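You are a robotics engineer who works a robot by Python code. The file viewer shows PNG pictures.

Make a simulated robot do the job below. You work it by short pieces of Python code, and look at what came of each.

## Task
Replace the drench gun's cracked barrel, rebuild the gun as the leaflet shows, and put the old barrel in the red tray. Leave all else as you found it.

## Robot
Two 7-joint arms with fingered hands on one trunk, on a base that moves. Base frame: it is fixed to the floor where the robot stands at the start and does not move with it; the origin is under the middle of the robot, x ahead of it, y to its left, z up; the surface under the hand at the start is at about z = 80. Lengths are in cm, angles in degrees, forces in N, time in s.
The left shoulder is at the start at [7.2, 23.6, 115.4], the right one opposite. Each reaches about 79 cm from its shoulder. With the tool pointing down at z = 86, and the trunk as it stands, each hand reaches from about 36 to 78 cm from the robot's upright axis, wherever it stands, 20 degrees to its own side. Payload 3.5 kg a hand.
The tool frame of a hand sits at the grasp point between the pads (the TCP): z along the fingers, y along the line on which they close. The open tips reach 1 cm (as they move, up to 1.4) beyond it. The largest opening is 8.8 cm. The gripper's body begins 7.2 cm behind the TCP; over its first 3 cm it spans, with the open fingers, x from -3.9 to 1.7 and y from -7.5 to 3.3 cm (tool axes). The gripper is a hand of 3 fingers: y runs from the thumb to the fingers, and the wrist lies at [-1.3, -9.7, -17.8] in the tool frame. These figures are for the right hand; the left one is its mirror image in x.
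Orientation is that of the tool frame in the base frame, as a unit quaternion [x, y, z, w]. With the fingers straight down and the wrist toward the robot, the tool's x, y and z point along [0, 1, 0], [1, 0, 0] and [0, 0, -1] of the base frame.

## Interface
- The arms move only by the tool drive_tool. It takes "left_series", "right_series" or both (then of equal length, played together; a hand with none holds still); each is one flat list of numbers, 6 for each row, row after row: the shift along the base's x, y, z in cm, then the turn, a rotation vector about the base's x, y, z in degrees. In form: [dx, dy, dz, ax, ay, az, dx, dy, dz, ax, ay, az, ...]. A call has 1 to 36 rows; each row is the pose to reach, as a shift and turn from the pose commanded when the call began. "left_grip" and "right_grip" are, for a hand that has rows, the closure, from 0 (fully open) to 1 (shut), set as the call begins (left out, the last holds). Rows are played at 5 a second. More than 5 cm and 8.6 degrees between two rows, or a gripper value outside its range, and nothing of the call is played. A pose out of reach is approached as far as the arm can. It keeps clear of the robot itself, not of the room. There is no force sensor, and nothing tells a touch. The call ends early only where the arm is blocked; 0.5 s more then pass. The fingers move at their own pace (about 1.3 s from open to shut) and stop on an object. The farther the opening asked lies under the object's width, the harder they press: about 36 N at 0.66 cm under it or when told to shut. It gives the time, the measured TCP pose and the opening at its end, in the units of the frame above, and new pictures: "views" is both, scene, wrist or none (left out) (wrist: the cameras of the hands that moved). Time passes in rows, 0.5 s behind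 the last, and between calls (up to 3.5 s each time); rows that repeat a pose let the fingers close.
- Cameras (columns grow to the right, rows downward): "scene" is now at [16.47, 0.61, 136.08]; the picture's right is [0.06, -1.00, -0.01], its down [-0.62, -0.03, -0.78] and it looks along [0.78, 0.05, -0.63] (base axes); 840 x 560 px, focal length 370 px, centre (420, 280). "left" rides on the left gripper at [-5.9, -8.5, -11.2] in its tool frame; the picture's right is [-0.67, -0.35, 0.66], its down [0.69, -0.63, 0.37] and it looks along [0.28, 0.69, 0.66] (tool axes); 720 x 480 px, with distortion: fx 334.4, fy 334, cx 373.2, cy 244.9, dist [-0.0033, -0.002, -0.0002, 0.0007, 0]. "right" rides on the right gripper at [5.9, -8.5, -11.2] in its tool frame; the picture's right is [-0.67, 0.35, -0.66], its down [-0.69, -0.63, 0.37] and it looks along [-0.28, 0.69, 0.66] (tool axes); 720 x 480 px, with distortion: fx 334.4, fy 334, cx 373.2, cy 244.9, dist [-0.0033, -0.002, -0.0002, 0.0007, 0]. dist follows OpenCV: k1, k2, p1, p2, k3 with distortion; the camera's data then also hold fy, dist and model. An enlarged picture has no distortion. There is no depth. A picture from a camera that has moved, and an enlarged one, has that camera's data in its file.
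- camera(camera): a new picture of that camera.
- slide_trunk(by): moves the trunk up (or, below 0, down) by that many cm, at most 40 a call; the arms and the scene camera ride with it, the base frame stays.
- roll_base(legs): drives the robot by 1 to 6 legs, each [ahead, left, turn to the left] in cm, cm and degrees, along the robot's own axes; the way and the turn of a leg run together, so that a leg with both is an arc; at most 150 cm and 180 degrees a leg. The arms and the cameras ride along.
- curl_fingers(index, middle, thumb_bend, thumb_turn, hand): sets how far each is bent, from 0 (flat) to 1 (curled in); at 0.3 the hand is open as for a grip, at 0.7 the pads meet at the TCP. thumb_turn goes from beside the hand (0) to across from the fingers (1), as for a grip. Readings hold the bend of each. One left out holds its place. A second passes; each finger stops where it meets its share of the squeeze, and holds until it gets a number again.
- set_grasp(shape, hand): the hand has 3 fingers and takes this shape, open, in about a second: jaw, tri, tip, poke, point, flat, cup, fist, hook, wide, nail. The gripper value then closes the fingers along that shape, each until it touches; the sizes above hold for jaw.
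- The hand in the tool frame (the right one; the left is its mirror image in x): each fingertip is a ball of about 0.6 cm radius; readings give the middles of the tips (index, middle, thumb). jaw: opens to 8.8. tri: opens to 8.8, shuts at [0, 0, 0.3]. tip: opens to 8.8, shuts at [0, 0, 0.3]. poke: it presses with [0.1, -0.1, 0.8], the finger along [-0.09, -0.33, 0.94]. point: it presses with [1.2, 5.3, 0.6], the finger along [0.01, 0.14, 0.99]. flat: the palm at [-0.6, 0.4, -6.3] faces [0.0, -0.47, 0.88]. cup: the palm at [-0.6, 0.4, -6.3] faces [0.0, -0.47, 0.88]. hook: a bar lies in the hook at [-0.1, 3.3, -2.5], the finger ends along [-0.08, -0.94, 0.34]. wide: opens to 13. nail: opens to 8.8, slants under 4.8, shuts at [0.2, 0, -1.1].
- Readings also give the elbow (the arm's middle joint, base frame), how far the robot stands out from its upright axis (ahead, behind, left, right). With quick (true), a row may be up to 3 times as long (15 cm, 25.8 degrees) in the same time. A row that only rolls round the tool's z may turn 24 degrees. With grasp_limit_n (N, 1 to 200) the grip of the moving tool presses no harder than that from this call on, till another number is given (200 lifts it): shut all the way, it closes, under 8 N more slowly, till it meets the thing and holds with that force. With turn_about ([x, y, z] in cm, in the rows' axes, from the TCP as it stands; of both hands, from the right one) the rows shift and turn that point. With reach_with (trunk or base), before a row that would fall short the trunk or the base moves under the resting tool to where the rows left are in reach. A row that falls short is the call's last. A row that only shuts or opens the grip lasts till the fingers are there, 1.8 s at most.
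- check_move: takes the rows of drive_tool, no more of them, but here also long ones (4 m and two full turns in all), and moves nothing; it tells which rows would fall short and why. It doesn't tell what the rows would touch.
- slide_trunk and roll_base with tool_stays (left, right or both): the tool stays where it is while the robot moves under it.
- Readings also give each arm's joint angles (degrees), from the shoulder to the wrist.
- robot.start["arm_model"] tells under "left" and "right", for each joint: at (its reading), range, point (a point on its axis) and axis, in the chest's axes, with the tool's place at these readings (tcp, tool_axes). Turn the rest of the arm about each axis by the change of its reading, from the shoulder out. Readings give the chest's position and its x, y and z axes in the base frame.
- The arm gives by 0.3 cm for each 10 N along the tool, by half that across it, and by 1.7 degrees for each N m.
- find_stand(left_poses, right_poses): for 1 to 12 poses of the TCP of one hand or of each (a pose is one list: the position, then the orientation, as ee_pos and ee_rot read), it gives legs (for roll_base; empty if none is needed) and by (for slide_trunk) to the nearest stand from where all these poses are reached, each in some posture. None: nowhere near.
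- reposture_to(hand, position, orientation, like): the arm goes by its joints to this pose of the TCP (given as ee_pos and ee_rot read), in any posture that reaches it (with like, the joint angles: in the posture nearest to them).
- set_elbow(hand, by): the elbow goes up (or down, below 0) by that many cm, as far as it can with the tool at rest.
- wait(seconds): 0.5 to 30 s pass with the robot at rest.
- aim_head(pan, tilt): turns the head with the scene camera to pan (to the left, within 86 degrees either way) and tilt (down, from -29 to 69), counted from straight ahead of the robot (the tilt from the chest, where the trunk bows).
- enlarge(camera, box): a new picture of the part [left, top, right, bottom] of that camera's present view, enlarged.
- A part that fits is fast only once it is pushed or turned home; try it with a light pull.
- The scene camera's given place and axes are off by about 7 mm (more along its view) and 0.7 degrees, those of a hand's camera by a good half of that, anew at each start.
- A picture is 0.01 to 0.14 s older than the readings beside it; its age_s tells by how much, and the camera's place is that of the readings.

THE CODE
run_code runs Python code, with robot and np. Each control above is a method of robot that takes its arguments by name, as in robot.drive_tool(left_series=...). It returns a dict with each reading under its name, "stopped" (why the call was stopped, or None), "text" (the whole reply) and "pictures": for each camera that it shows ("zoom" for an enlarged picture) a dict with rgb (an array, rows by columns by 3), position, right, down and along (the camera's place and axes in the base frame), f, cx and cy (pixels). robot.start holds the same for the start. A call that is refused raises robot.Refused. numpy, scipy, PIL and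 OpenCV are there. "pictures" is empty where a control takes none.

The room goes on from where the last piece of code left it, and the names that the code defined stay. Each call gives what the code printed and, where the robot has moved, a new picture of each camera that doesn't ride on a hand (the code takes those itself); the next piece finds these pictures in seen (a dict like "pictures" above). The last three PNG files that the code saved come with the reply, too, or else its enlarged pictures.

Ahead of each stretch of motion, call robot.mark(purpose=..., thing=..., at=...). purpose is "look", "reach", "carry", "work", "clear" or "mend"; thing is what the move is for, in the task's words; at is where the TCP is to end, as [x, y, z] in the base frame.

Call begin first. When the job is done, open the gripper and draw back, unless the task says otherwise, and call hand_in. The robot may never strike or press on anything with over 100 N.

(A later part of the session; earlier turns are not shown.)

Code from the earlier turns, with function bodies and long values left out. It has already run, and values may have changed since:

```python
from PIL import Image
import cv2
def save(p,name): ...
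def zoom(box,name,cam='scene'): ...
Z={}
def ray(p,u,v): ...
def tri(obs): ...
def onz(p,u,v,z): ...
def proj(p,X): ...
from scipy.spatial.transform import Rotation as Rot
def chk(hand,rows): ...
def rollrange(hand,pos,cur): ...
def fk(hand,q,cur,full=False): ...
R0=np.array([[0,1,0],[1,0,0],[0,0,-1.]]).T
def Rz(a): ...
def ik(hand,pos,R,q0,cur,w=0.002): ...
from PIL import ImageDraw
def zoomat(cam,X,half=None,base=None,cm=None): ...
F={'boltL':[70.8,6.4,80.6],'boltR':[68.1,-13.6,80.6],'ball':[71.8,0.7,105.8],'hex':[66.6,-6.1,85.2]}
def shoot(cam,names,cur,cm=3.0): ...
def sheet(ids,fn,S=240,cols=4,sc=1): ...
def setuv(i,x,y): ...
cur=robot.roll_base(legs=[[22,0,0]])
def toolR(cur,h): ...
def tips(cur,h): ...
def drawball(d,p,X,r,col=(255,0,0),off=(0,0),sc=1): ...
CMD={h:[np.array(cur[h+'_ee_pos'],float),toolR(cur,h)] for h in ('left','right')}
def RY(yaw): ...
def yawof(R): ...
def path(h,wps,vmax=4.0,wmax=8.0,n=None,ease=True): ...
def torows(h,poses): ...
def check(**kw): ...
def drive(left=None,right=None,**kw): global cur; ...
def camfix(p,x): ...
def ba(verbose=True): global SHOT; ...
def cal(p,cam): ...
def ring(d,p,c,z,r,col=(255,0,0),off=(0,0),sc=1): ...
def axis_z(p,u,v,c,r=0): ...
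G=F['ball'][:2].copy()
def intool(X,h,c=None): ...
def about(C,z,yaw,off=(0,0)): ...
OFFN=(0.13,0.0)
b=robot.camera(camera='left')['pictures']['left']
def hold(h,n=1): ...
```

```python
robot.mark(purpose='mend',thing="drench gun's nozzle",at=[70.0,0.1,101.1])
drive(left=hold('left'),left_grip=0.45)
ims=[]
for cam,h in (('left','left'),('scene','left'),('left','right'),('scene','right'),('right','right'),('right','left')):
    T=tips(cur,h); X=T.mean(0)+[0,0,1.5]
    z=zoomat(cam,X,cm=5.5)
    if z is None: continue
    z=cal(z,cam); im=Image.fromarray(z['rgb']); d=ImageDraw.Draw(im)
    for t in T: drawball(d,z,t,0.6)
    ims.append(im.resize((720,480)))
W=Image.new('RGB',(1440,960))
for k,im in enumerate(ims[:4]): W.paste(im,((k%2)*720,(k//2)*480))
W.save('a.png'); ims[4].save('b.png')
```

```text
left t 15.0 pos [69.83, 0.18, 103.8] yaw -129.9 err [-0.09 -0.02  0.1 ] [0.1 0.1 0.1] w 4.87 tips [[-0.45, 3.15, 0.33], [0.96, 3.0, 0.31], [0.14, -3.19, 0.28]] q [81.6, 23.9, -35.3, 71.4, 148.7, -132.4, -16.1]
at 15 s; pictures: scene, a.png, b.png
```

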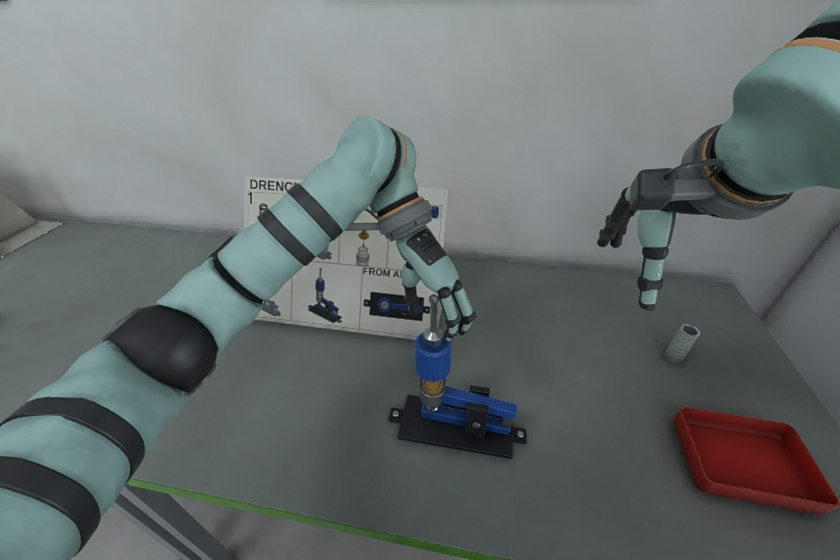

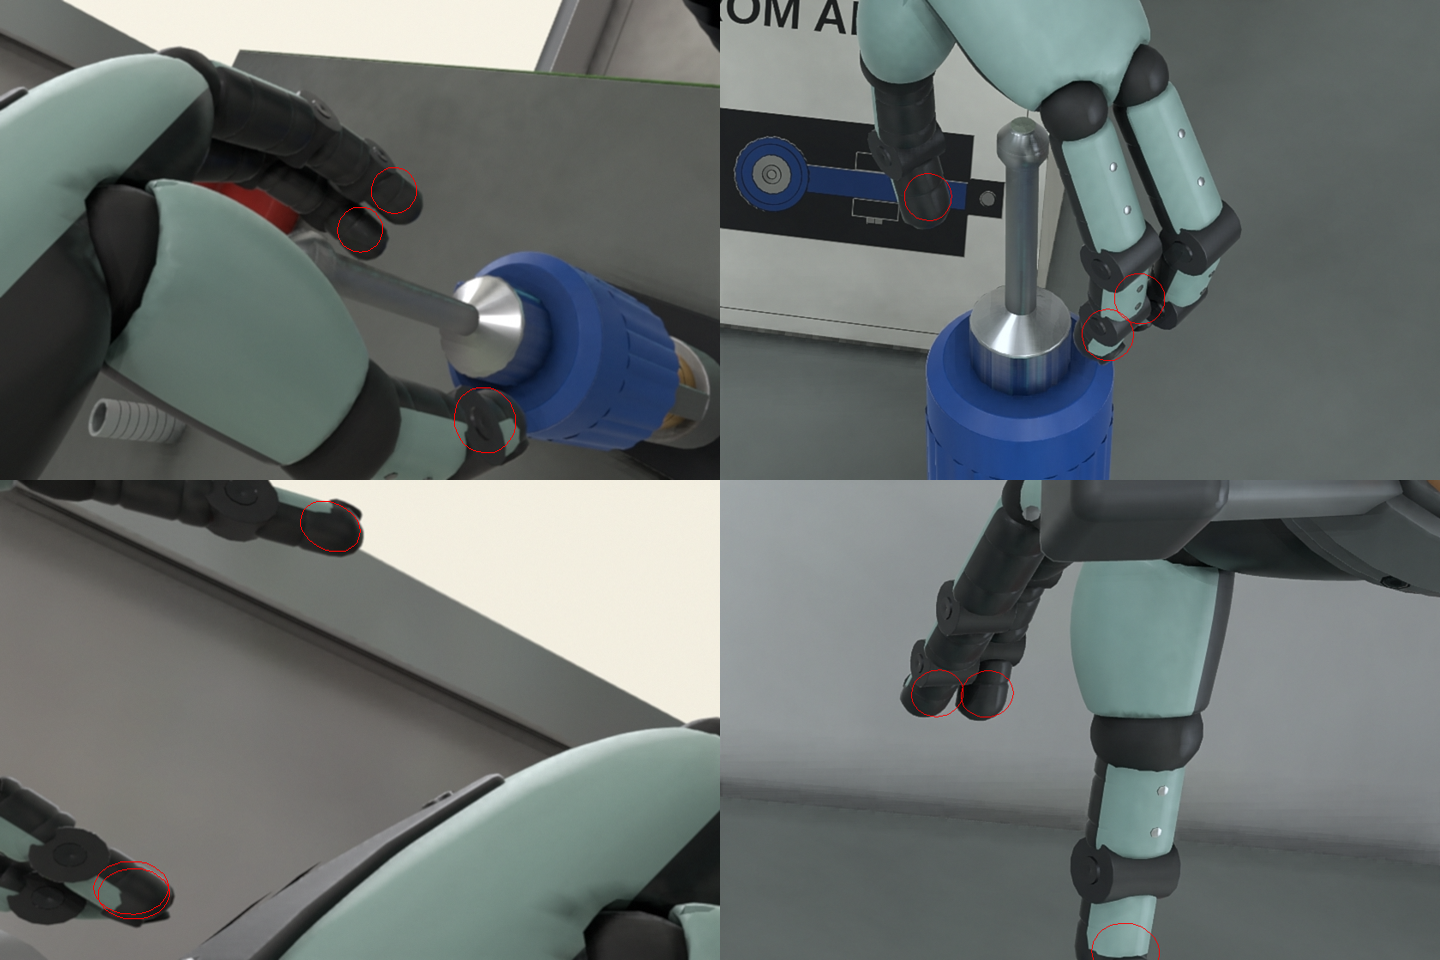

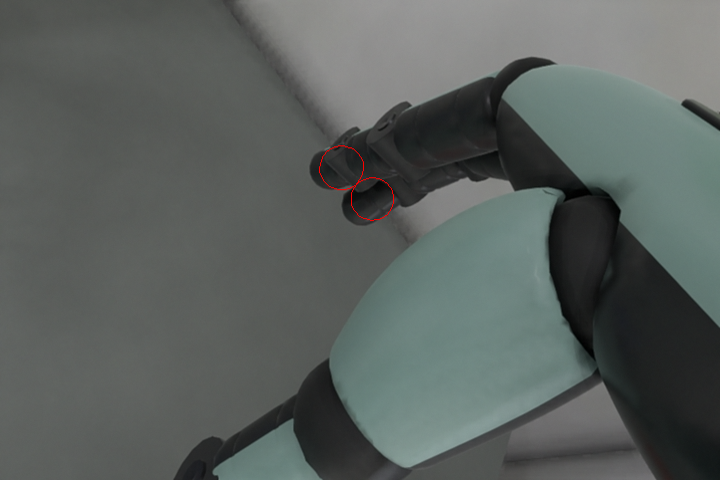

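```python
def RT(yaw,th): return Rz(yaw)@R0@Rot.from_euler('y',-th,degrees=True).as_matrix()
def aboutT(C,z,yaw,th,off=(0,0)):
    return (np.array([C[0],C[1],z])-RY(yaw)@np.array([off[0],off[1],0]),RT(yaw,th))
OFFH=(0.03,0.0); TH=23
for y0 in (-110,):
    L=path('left',[aboutT(G,103.0,y0-8,TH*0.8,OFFH),aboutT(G,101.2,y0,TH,OFFH)])
    L2=L+[aboutT(G,101.2,a,TH,OFFH) for a in range(y0+10,80,10)]
    print(len(L)); check(left=L2)
    q=np.array(cur['left_joint angles'])
    for P,Q in L2:
        q,e=ik('left',P,Q,q,cur); pts=fk('left',q,cur,True)[2]
        print(P.round(1),round(yawof(Q)),q.round(0),round(e,1),pts[3].round(0),pts[5].round(0),((F['ball']-[0,0,.6]-P)@Q).round(1))
check(left=path('left',[aboutT(G,101.2,-130,TH,OFFH)]))
```

```text
5
['left hand would fall short: row 20, 21, 22, 23 (row 20: joint 7 at its end (1 is at the shoulder); short by 0.1 cm and 10.0 degrees; another posture of the arm reaches the last pose; with reach_with the robot looks for a place from which the rows are in reach)']
[ 69.9   0.2 103.7] -128 [  83.   23.  -37.   67.  150. -133.  -15.] 0.0 [ 59.  25. 111.] [ 78.   7. 121.] [-0.1  0.  -3.4]
[ 70.    0.1 103.5] -124 [  85.   23.  -40.   62.  154. -134.  -10.] 0.0 [ 59.  24. 112.] [ 79.   6. 121.] [-0.6  0.  -3.6]
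[ 70.    0.1 103.1] -119 [  87.   22.  -44.   56.  158. -135.   -6.] 0.0 [ 59.  23. 112.] [ 80.   6. 120.] [-1.1  0.  -3.8]
[ 70.    0.1 102.2] -113 [  86.   22.  -45.   54.  157. -132.   -2.] 0.0 [ 59.  23. 112.] [ 81.   6. 118.] [-1.8  0.  -4.7]
[ 70.    0.1 101.2] -110 [  85.   22.  -45.   55.  155. -130.   -1.] 0.0 [ 59.  24. 111.] [ 81.   6. 117.] [-2.3 -0.  -5.5]
[ 70.    0.1 101.2] -100 [  81.   25.  -42.   63.  148. -120.    4.] 0.0 [ 58.  26. 110.] [ 80.   8. 117.] [-2.3 -0.  -5.5]
[ 70.    0.1 101.2] -90 [  78.   28.  -40.   71.  140. -112.    9.] 0.0 [ 58.  28. 109.] [ 78.  10. 117.] [-2.3  0.  -5.5]
[ 70.    0.1 101.2] -80 [  75.   31.  -39.   78.  133. -104.   16.] 0.0 [ 57.  30. 108.] [ 76.  11. 117.] [-2.3  0.  -5.5]
[ 70.    0.1 101.2] -70 [ 72.  34. -38.  85. 125. -97.  25.] 0.0 [ 56.  32. 107.] [ 74.  12. 117.] [-2.3  0.  -5.5]
[ 70.    0.1 101.2] -60 [ 70.  36. -38.  92. 117. -91.  34.] 0.0 [ 56.  34. 106.] [ 72.  13. 117.] [-2.3  0.  -5.5]
[ 70.    0.1 101.2] -50 [ 68.  39. -39.  98. 108. -87.  46.] 0.0 [ 55.  35. 106.] [ 70.  13. 117.] [-2.3  0.  -5.5]
[ 70.    0.1 101.2] -40 [ 67.  40. -39. 104.  99. -85.  59.] 0.0 [ 55.  36. 106.] [ 68.  13. 117.] [-2.3 -0.  -5.5]
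[ 70.    0.1 101.2] -30 [ 67.  41. -41. 109.  91. -86.  73.] 0.0 [ 55.  36. 106.] [ 66.  12. 117.] [-2.3  0.  -5.5]
[ 70.    0.1 101.2] -20 [ 68.  41. -42. 113.  85. -90.  89.] 0.0 [ 55.  36. 106.] [ 64.  11. 117.] [-2.3  0.  -5.5]
[ 70.    0.1 101.2] -10 [ 69.  41. -45. 116.  80. -96. 105.] 0.0 [ 55.  36. 107.] [ 62.  10. 117.] [-2.3  0.  -5.5]
[ 70.    0.1 101.2] 0 [  71.   40.  -48.  118.   78. -103.  121.] 0.0 [ 56.  35. 107.] [ 60.   8. 117.] [-2.3  0.  -5.5]
[ 70.    0.1 101.2] 10 [  74.   39.  -52.  119.   79. -113.  137.] 0.0 [ 56.  34. 108.] [ 59.   6. 117.] [-2.3 -0.  -5.5]
[ 70.    0.1 101.2] 20 [  79.   37.  -56.  118.   83. -122.  155.] 0.0 [ 57.  32. 110.] [ 58.   4. 117.] [-2.3 -0.  -5.5]
[ 70.    0.1 101.2] 30 [  84.   36.  -62.  117.   90. -130.  172.] 0.0 [ 58.  31. 112.] [ 58.   2. 117.] [-2.3 -0.  -5.5]
[ 70.    0.1 101.2] 40 [ 163.    6. -147.  112.  103.  -27.  172.] 0.1 [ 42.   7. 140.] [ 57.  -0. 117.] [-2.3  0.  -5.5]
[ 70.    0.1 101.2] 50 [ 162.    5. -144.  109.  118.  -37.  171.] 0.0 [ 42.   7. 139.] [ 58.  -2. 117.] [-2.3 -0.  -5.5]
[ 70.    0.1 101.2] 60 [ 161.    3. -143.  104.  132.  -46.  172.] 0.0 [ 42.   6. 139.] [ 58.  -4. 117.] [-2.3 -0.  -5.5]
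[ 70.    0.1 101.2] 70 [ 161.   -1. -144.   98.  146.  -53.  172.] 0.0 [ 42.   5. 138.] [ 59.  -6. 117.] [-2.3 -0.  -5.5]
['left hand would fall short: row 3, 4 (row 3: joint 5 at its end (1 is at the shoulder); short by 0.3 cm and 4.0 degrees; another posture of the arm reaches the last pose; with reach_with the robot looks for a place from which the rows are in reach)']
at 15 s; pictures: scene
```

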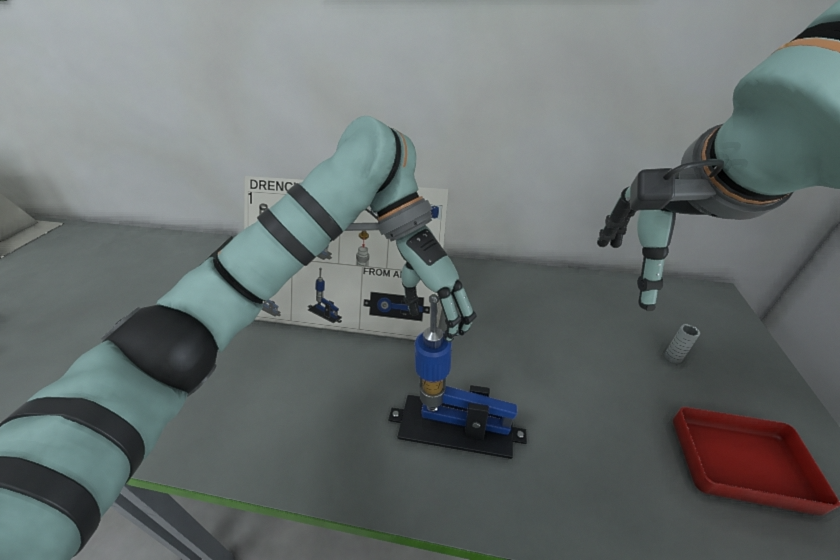

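```python
TH=20
drive(left=path('left',[aboutT(G,103.0,-116,TH*0.8,OFFH),aboutT(G,101.2,-110,TH,OFFH)],vmax=1.5),left_grip=0.55)
def zl(X,cm=3.5,cam='left'):
    return zoomat(cam,X,cm=cm)
def pair(fn,*ps,H=480):
    ims=[Image.fromarray(p['rgb']) for p in ps]; ims=[im.resize((int(im.width*H/im.height),H)) for im in ims]
    W=Image.new('RGB',(sum(i.width for i in ims),H)); x=0
    for im in ims: W.paste(im,(x,0)); x+=im.width
    W.save(fn)
Z['h0l']=zl([*G,101]); Z['h0s']=zl([*G,102],5,'scene'); Z['h0r']=zl([*G,101],3.5,'right')
pair('a.png',Z['h0l'],Z['h0s']); save(Z['h0r'],'b.png')
```

```text
left t 16.5 pos [69.93, 0.2, 101.1] yaw -110.1 err [-0.06  0.08 -0.1 ] [ 0.4  0.  -0.1] w 3.7 tips [[-0.44, 2.47, 0.4], [0.85, 2.56, 0.35], [0.01, -2.58, 0.28]] q [83.6, 23.6, -43.7, 60.8, 152.2, -126.9, -1.2]
at 16 s; pictures: scene, a.png, b.png
```

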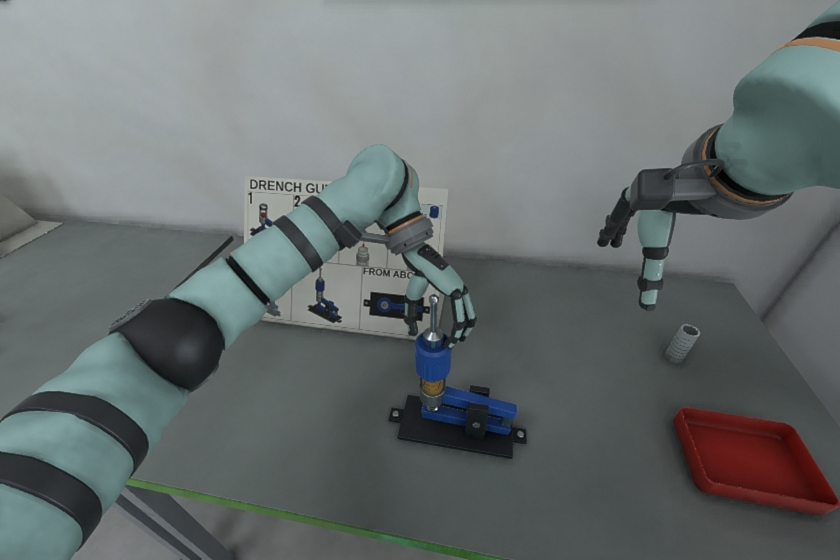

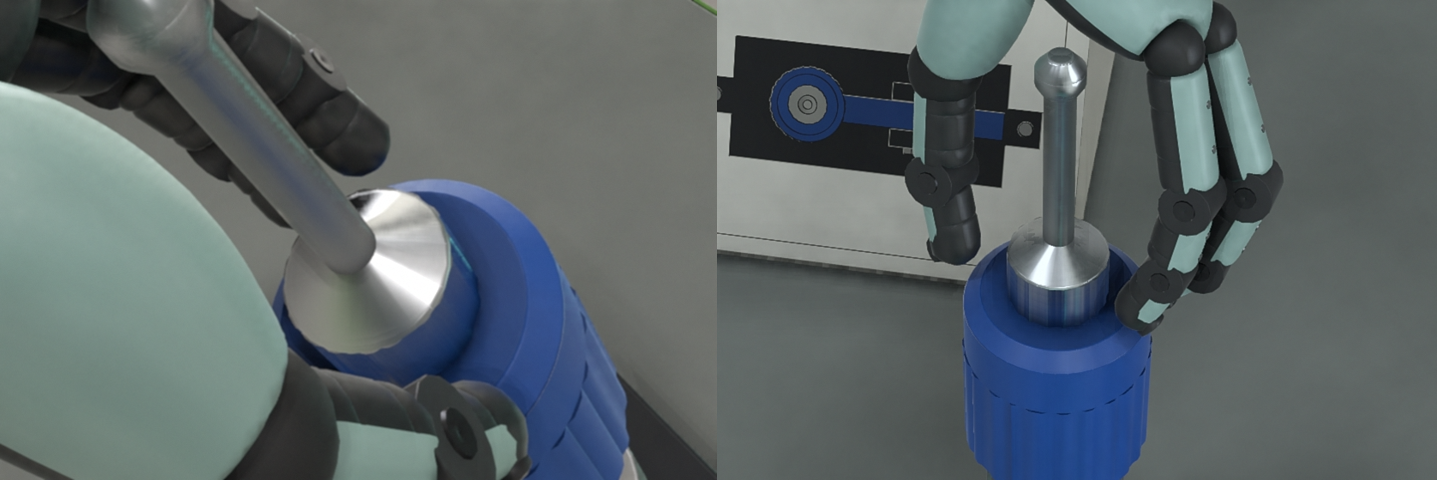

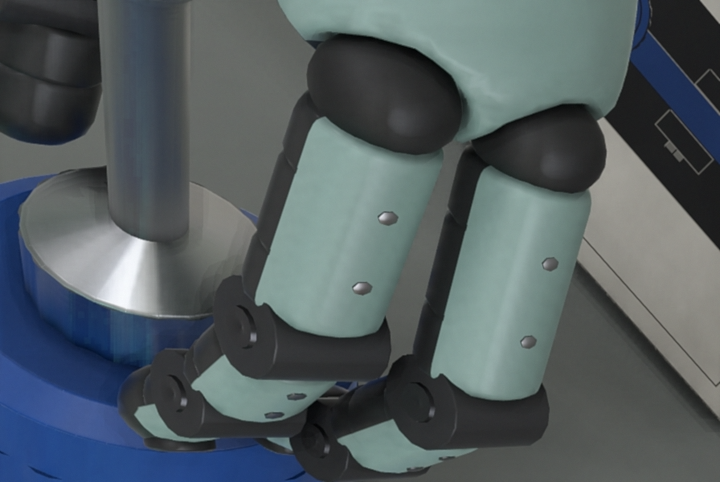

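```python
drive(left=hold('left'),left_grip=1.0,grasp_limit_n=30)
Z['h1l']=zl([*G,101]); Z['h1s']=zl([*G,102],5,'scene')
pair('a.png',Z['h1l'],Z['h1s'])
robot.mark(purpose='work',thing="drench gun's nozzle",at=[70.0,0.1,101.3])
def turn(C,z0,z1,y0,y1,th,off,step=8.4):
    n=int(np.ceil(abs(y1-y0)/step)); t=np.arange(1,n+1)/n
    return [aboutT(C,z0+(z1-z0)*k,y0+(y1-y0)*k,th,off) for k in t]
if cur['left_gripper_width']>1.8:
    drive(left=turn(G,101.2,101.25,-110,-68,TH,OFFH))
    Z['h2l']=zl([*G,101]); Z['h2s']=zl([*G,102],5,'scene')
    pair('b.png',Z['h2l'],Z['h2s'])
```

```text
left t 17.8 pos [69.98, 0.15, 101.28] yaw -110.1 err [-0.01  0.03  0.08] [ 0.1 -0.  -0.1] w 1.88 tips [[-0.49, 1.37, 0.35], [0.86, 1.98, 0.31], [0.03, -1.47, 0.23]] q [83.5, 23.6, -43.5, 60.8, 152.1, -126.8, -1.5]
left t 19.2 pos [69.57, 0.17, 101.2] yaw -68.6 err [-0.42  0.07 -0.05] [ 0.   0.  -0.6] w 1.57 tips [[-0.72, 1.1, 0.27], [0.8, 1.76, 0.3], [0.37, -1.29, 0.12]] q [71.2, 35.1, -38.6, 90.0, 120.8, -95.1, 27.2]
at 19 s; pictures: scene, a.png, b.png
```

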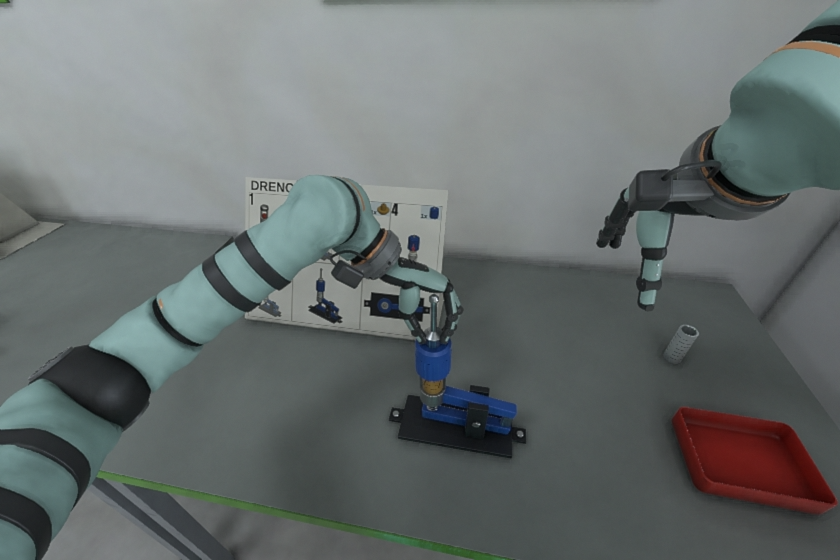

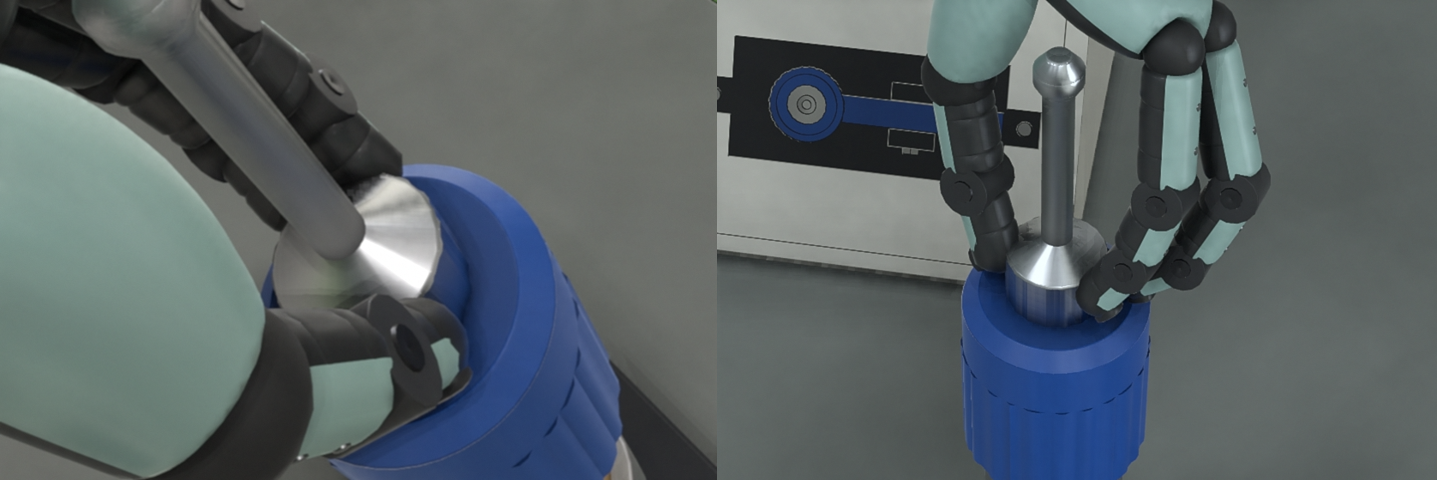

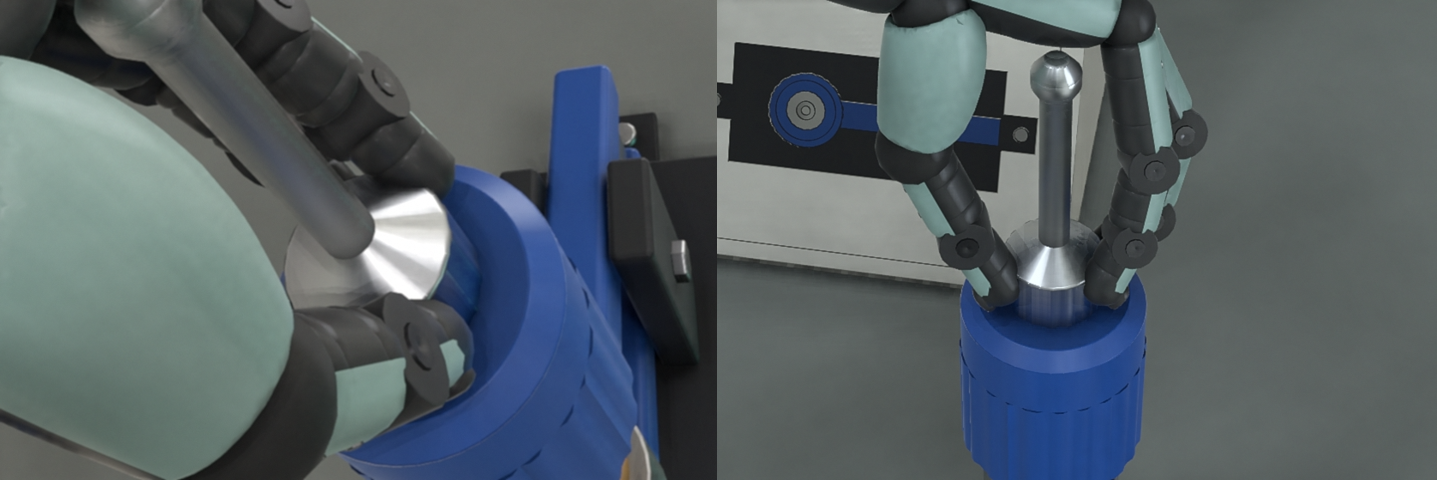

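```python
Z['h2r']=zl([*G,101],3.5,'right'); Z['h2s2']=zl([*G,100.5],2.5,'scene')
def unwrap(p,cam,C,r,z0,z1,a0,a1,sc=12):
    p=cal(p,cam); A=np.radians(np.arange(a0,a1,1/sc*2)); Zs=np.arange(z1,z0,-np.radians(2/sc)*r)
    X=np.stack([C[0]+r*np.cos(A)[None]+0*Zs[:,None],C[1]+r*np.sin(A)[None]+0*Zs[:,None],Zs[:,None]+0*A[None]],-1)-p['position']
    zz=X@p['along']; u=p['cx']+p['f']*(X@p['right'])/zz; v=p['cy']+p['f']*(X@p['down'])/zz
    return cv2.remap(p['rgb'],u.astype('f4'),v.astype('f4'),cv2.INTER_CUBIC)
rows=[unwrap(Z[k],'scene',G,1.3,99.6,101.4,110,250,sc=10) for k in ('n0s','h0s','h2s2')]
Image.fromarray(np.vstack(rows)).save('a.png')
pair('b.png',Z['h0r'],Z['h2r']); save(Z['h2s2'],'c.png')
```

```text
at 19 s; pictures: a.png, b.png, c.png
```

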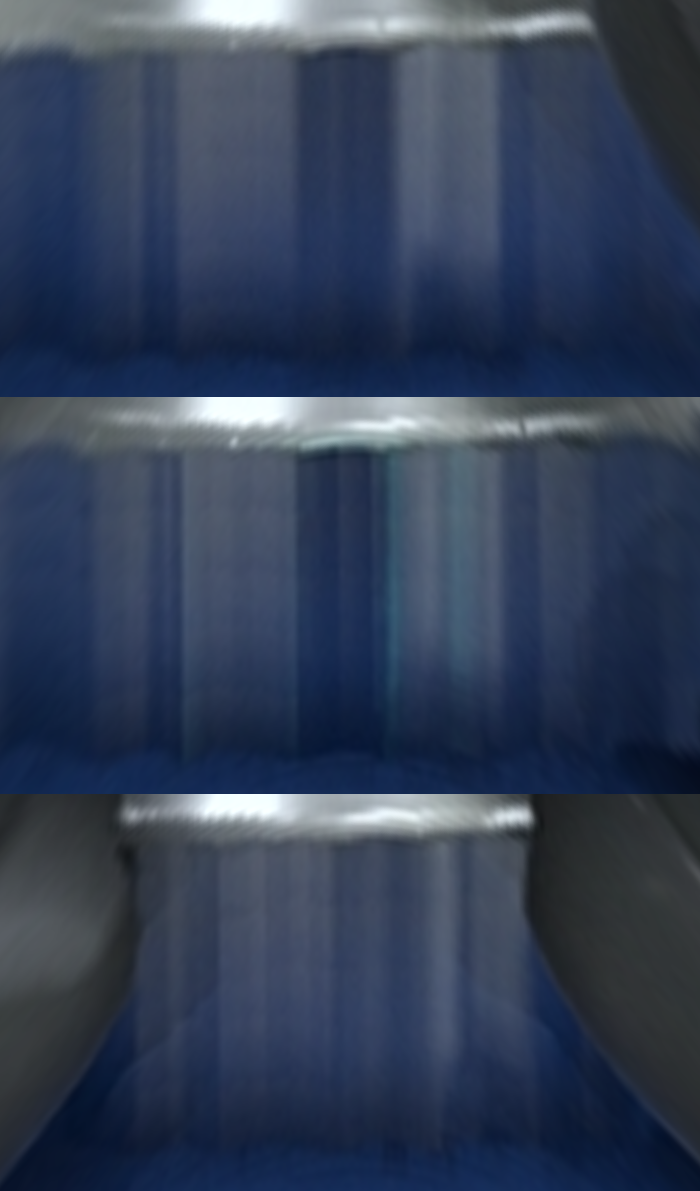

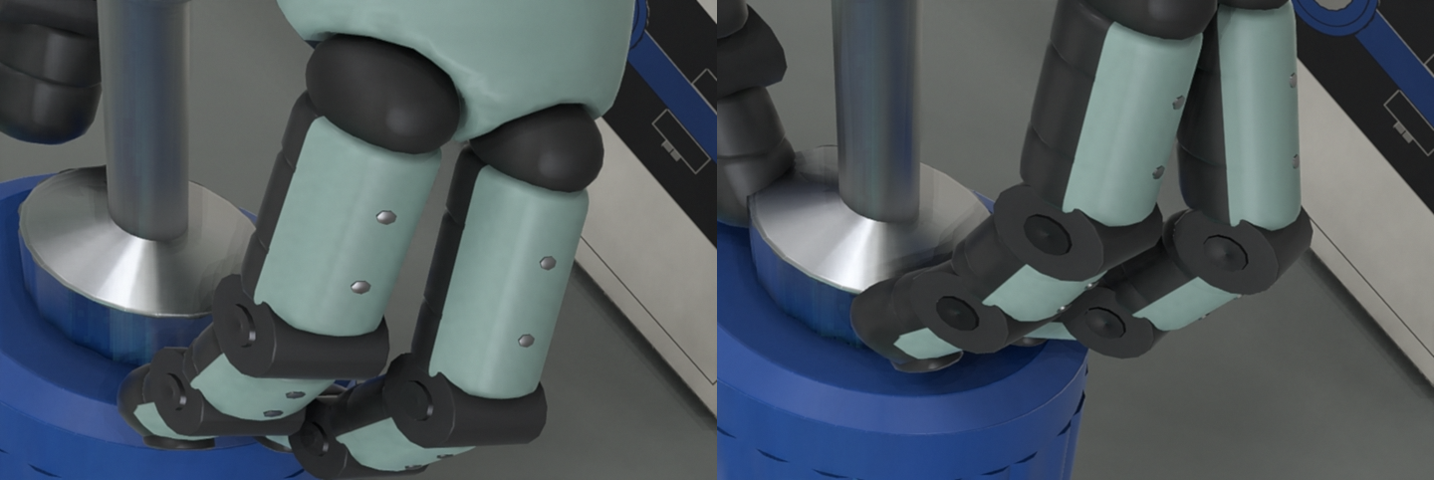

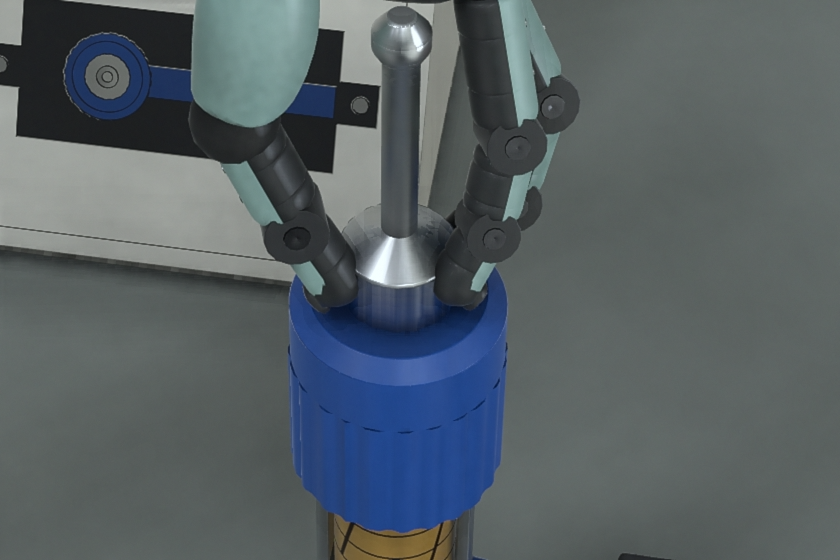

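```python
robot.mark(purpose='mend',thing="drench gun's nozzle",at=[70.0,0.1,101.5])
TH=16; OFFH=(0.05,0.0); ZN=101.5
drive(left=hold('left',2)+path('left',[aboutT(G,ZN,-115,TH,OFFH)],ease=False),left_grip=0.55)
drive(left=hold('left'),left_grip=1.0,grasp_limit_n=26)
def polar(h,C):
    T=tips(cur,h); d=T[:,:2]-np.array(C[:2]); y=yawof(toolR(cur,h))
    print('  tips r',np.hypot(*d.T).round(2),'ang',((np.degrees(np.arctan2(d[:,1],d[:,0]))-y+90)%360-90).round(0),'z',T[:,2].round(2))
polar('left',G)
Z['h3l']=zl([*G,101]); Z['h3s']=zl([*G,102],5,'scene'); Z['h3r']=zl([*G,101],3.5,'right')
pair('a.png',Z['h3l'],Z['h3s']); save(Z['h3r'],'b.png')
```

```text
left t 22.1 pos [69.93, 0.28, 101.54] yaw -115.2 err [-0.04  0.15  0.04] [ 0.   0.4 -0.2] w 3.9 tips [[-0.44, 2.67, 0.3], [0.92, 2.63, 0.3], [0.02, -2.58, 0.27]] q [83.9, 23.8, -43.6, 61.9, 152.5, -127.9, -5.8]
left t 23.4 pos [70.05, 0.1, 101.74] yaw -115.0 err [ 0.08 -0.03  0.24] [0.1 0.4 0. ] w 1.85 tips [[-0.57, 1.37, 0.31], [0.88, 1.57, 0.3], [-0.11, -1.26, 0.11]] q [84.1, 23.8, -43.6, 61.7, 152.5, -127.9, -5.7]
  tips r [1.49 1.76 1.27] ang [-24.  27. 185.] z [101.61 101.21 101.66]
at 23 s; pictures: scene, a.png, b.png
```

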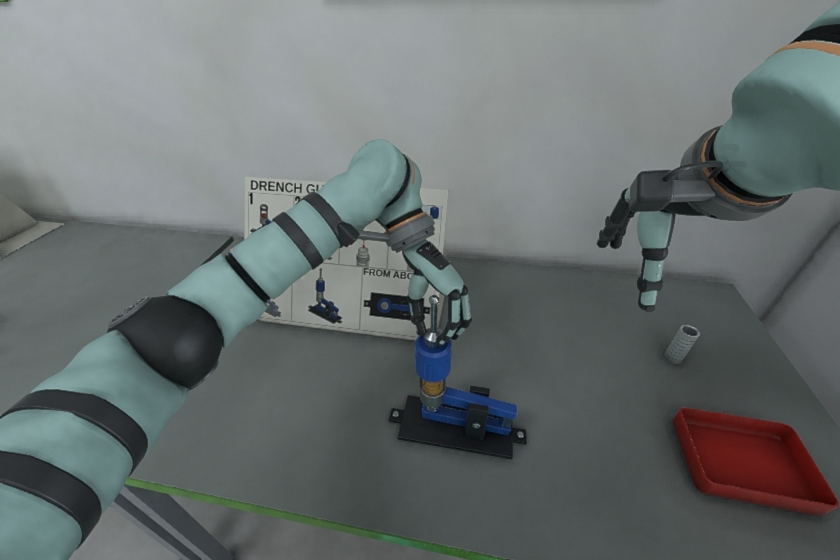

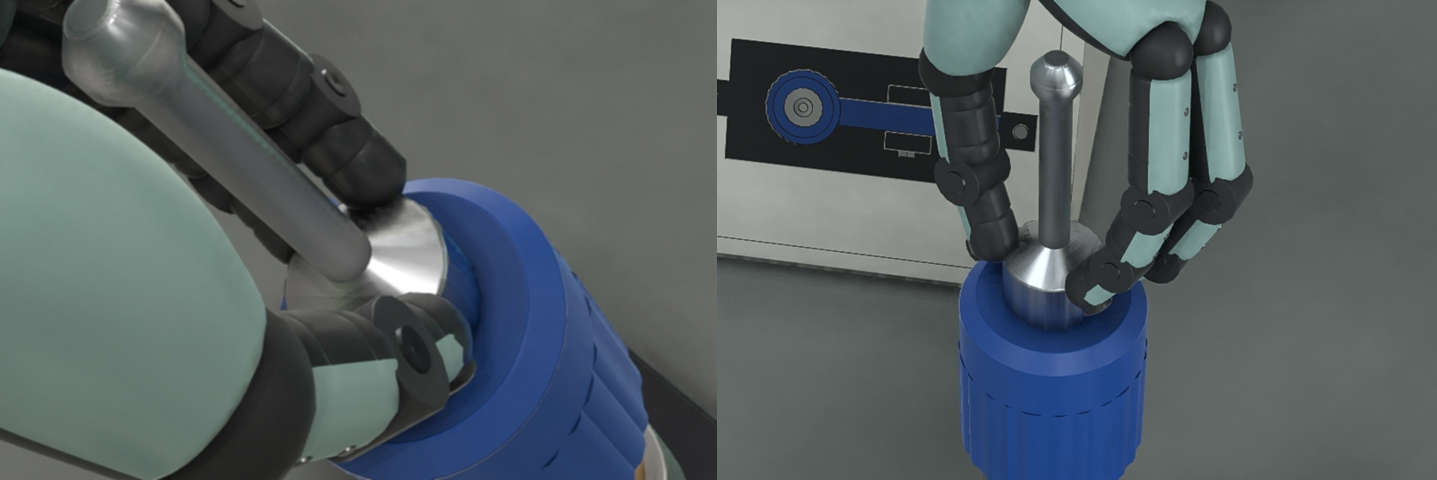

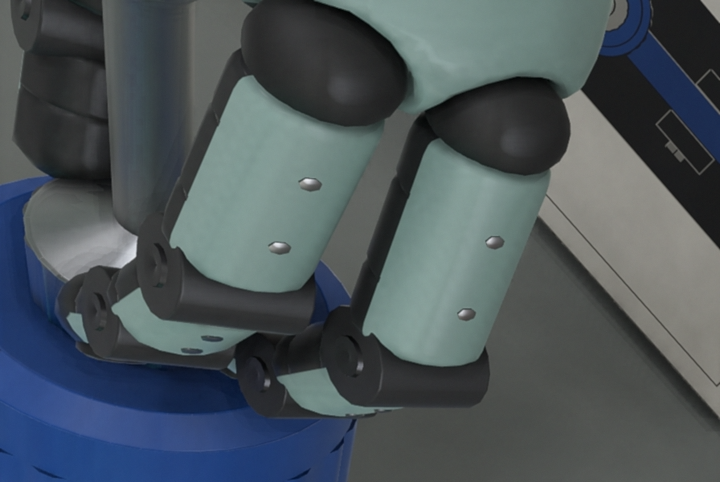

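```python
def overlay(p,cam,h,rings=(),C=None,c=None):
    z=cal(p,cam); im=Image.fromarray(z['rgb']); d=ImageDraw.Draw(im)
    if h:
        for t,col in zip(tips(c or cur,h),((255,0,0),(0,255,0),(255,255,0))): drawball(d,z,t,0.6,col)
    for zz,r in rings: ring(d,z,G if C is None else C,zz,r,(255,0,255))
    return dict(rgb=np.array(im))
rg=[(101.1,1.3),(99.7,1.3),(99.3,2.42)]
pair('a.png',overlay(Z['h3l'],'left','left',rg),overlay(Z['h3r'],'right','left',rg))
zz=zl([*G,101],2,'scene'); o=overlay(zz,'scene','left',rg)['rgb']; c=proj(zz,[*G,101]).astype(int)
Image.fromarray(o[c[1]-130:c[1]+130,c[0]-170:c[0]+170]).resize((1020,780),Image.BICUBIC).save('b.png')
print(cur['left_bend'])
```

```text
[0.64, 0.61, 0.62, 1.0]
at 23 s; pictures: a.png, b.png
```

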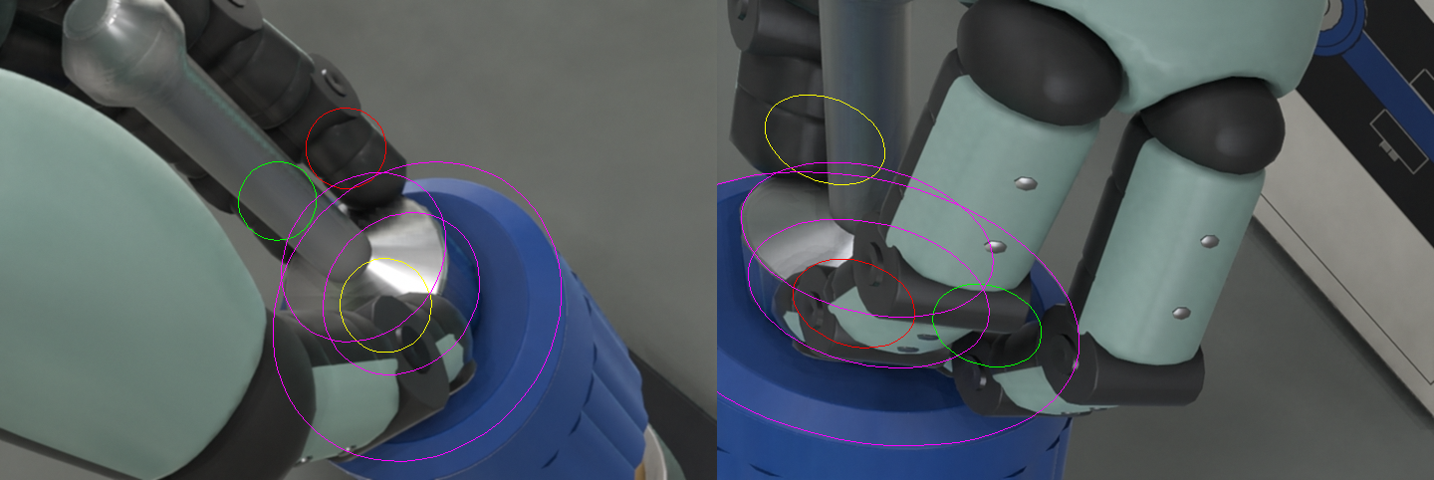

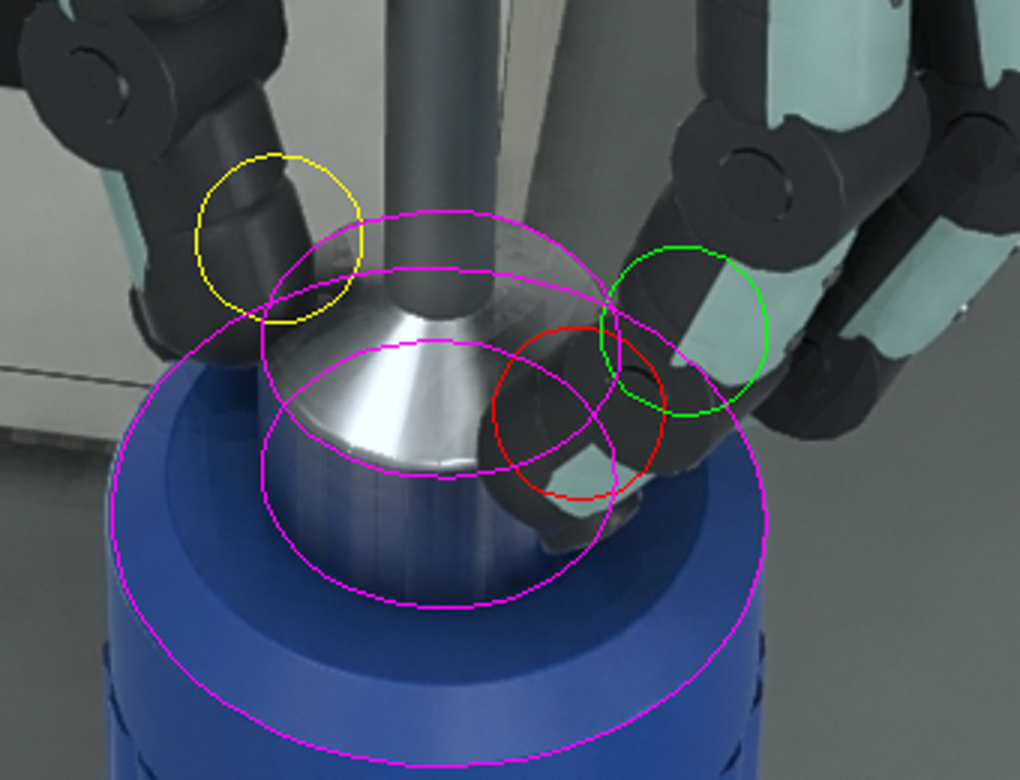

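```python
robot.mark(purpose='work',thing="drench gun's nozzle",at=[70.0,0.1,101.5])
drive(left=turn(G,ZN,ZN,-115,20,TH,OFFH,step=8.5))
polar('left',G)
Z['h4l']=zl([*G,101]); Z['h4s']=zl([*G,102],5,'scene'); Z['h4r']=zl([*G,101],3.5,'right')
pair('a.png',overlay(Z['h4l'],'left',None,rg),overlay(Z['h4s'],'scene',None,rg)); pair('b.png',Z['h2r'],Z['h4r'])
```

```text
left t 27.1 pos [70.1, -0.33, 101.82] yaw 19.6 err [ 0.06 -0.4   0.32] [-0.7  0.  -0.4] w 1.56 tips [[-0.3, 1.1, 0.13], [0.88, 1.57, 0.3], [-0.02, -0.98, 0.17]] q [88.5, 38.7, -63.0, 115.6, 92.5, -121.9, 156.3]
  tips r [1.28 1.53 1.17] ang [-37.  12. 206.] z [101.78 101.27 101.67]
at 27 s; pictures: scene, a.png, b.png
```

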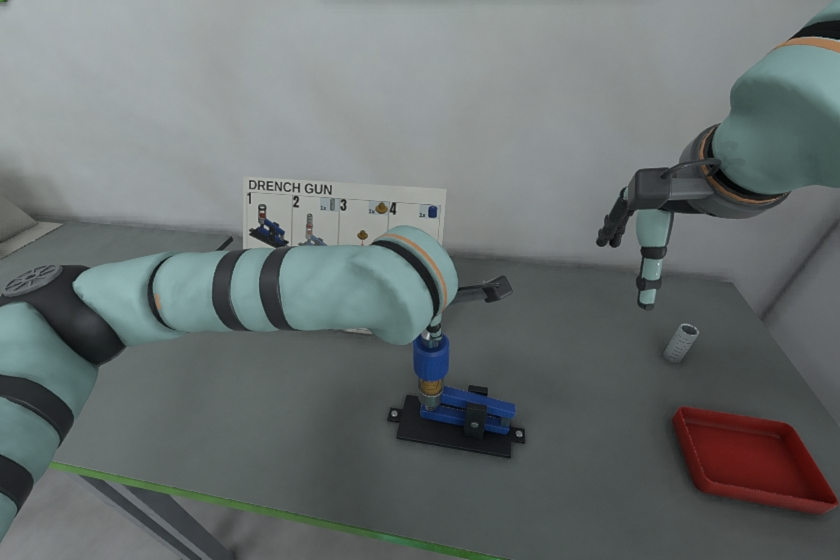

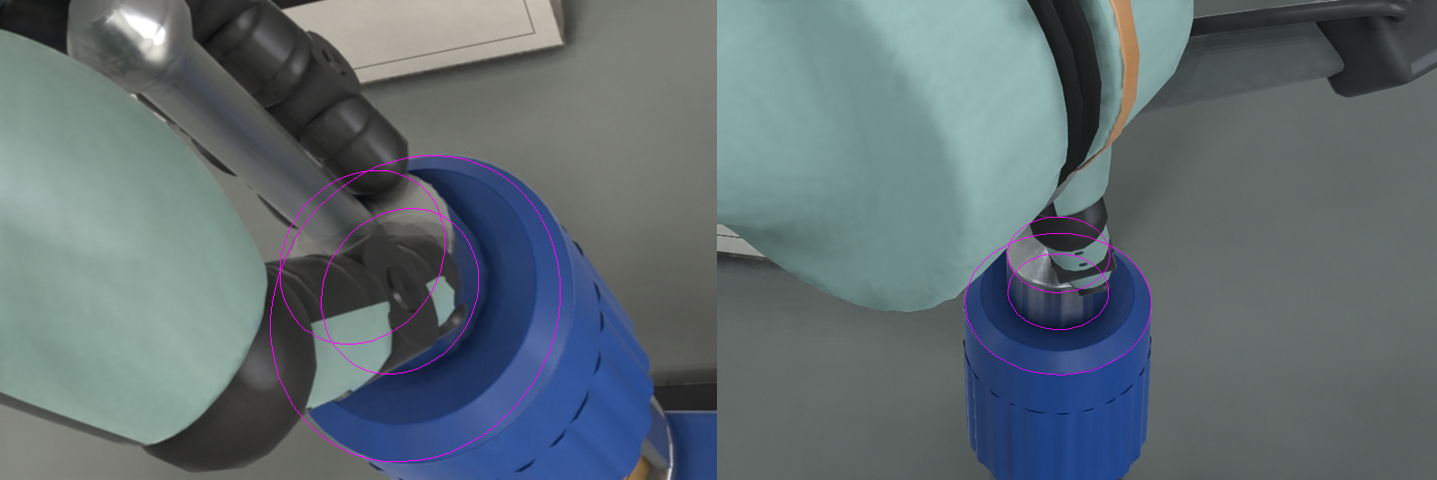

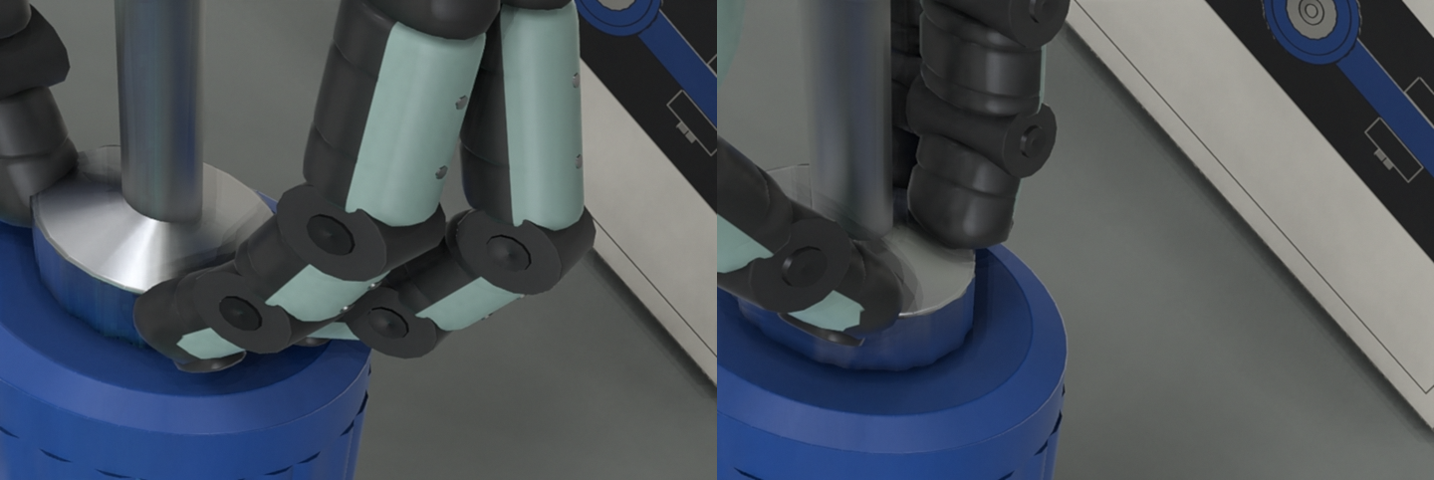

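```python
TH=18; OFFH=(-0.08,0.0); ZN=101.33
robot.mark(purpose='work',thing="drench gun's nozzle",at=[70.0,0.1,101.3])
drive(left=hold('left',2)+path('left',[aboutT(G,101.6,-30,TH,OFFH),aboutT(G,101.5,-90,TH,OFFH),aboutT(G,ZN,-112,TH,OFFH)],wmax=8.4,ease=False),left_grip=0.55)
Z['h5s']=zl([*G,102],5,'scene'); Z['h5r']=zl([*G,101],3.5,'right')
drive(left=hold('left'),left_grip=1.0,grasp_limit_n=16)
polar('left',G)
Z['h6l']=zl([*G,101]); Z['h6s']=zl([*G,102],5,'scene')
pair('a.png',overlay(Z['h6l'],'left',None,rg),overlay(Z['h6s'],'scene',None,rg)); pair('b.png',Z['h0r'],Z['h5r'])
```

```text
left t 32.1 pos [70.0, 0.21, 101.38] yaw -112.0 err [-0.09  0.13  0.05] [0.2 0.4 0. ] w 4.01 tips [[-0.51, 2.67, 0.35], [0.91, 2.59, 0.28], [-0.01, -2.71, 0.14]] q [84.2, 24.2, -44.4, 61.3, 152.5, -126.4, -3.8]
left t 34.0 pos [69.97, 0.25, 101.34] yaw -111.7 err [-0.12  0.17  0.01] [0.3 0.2 0.3] w 1.88 tips [[-0.53, 1.55, 0.25], [0.87, 1.58, 0.3], [-0.11, -1.37, 0.25]] q [84.1, 24.3, -44.4, 61.6, 152.1, -126.2, -3.7]
  tips r [1.59 1.6  1.51] ang [-25.  23. 191.] z [101.26 100.78 101.14]
at 34 s; pictures: scene, a.png, b.png
```

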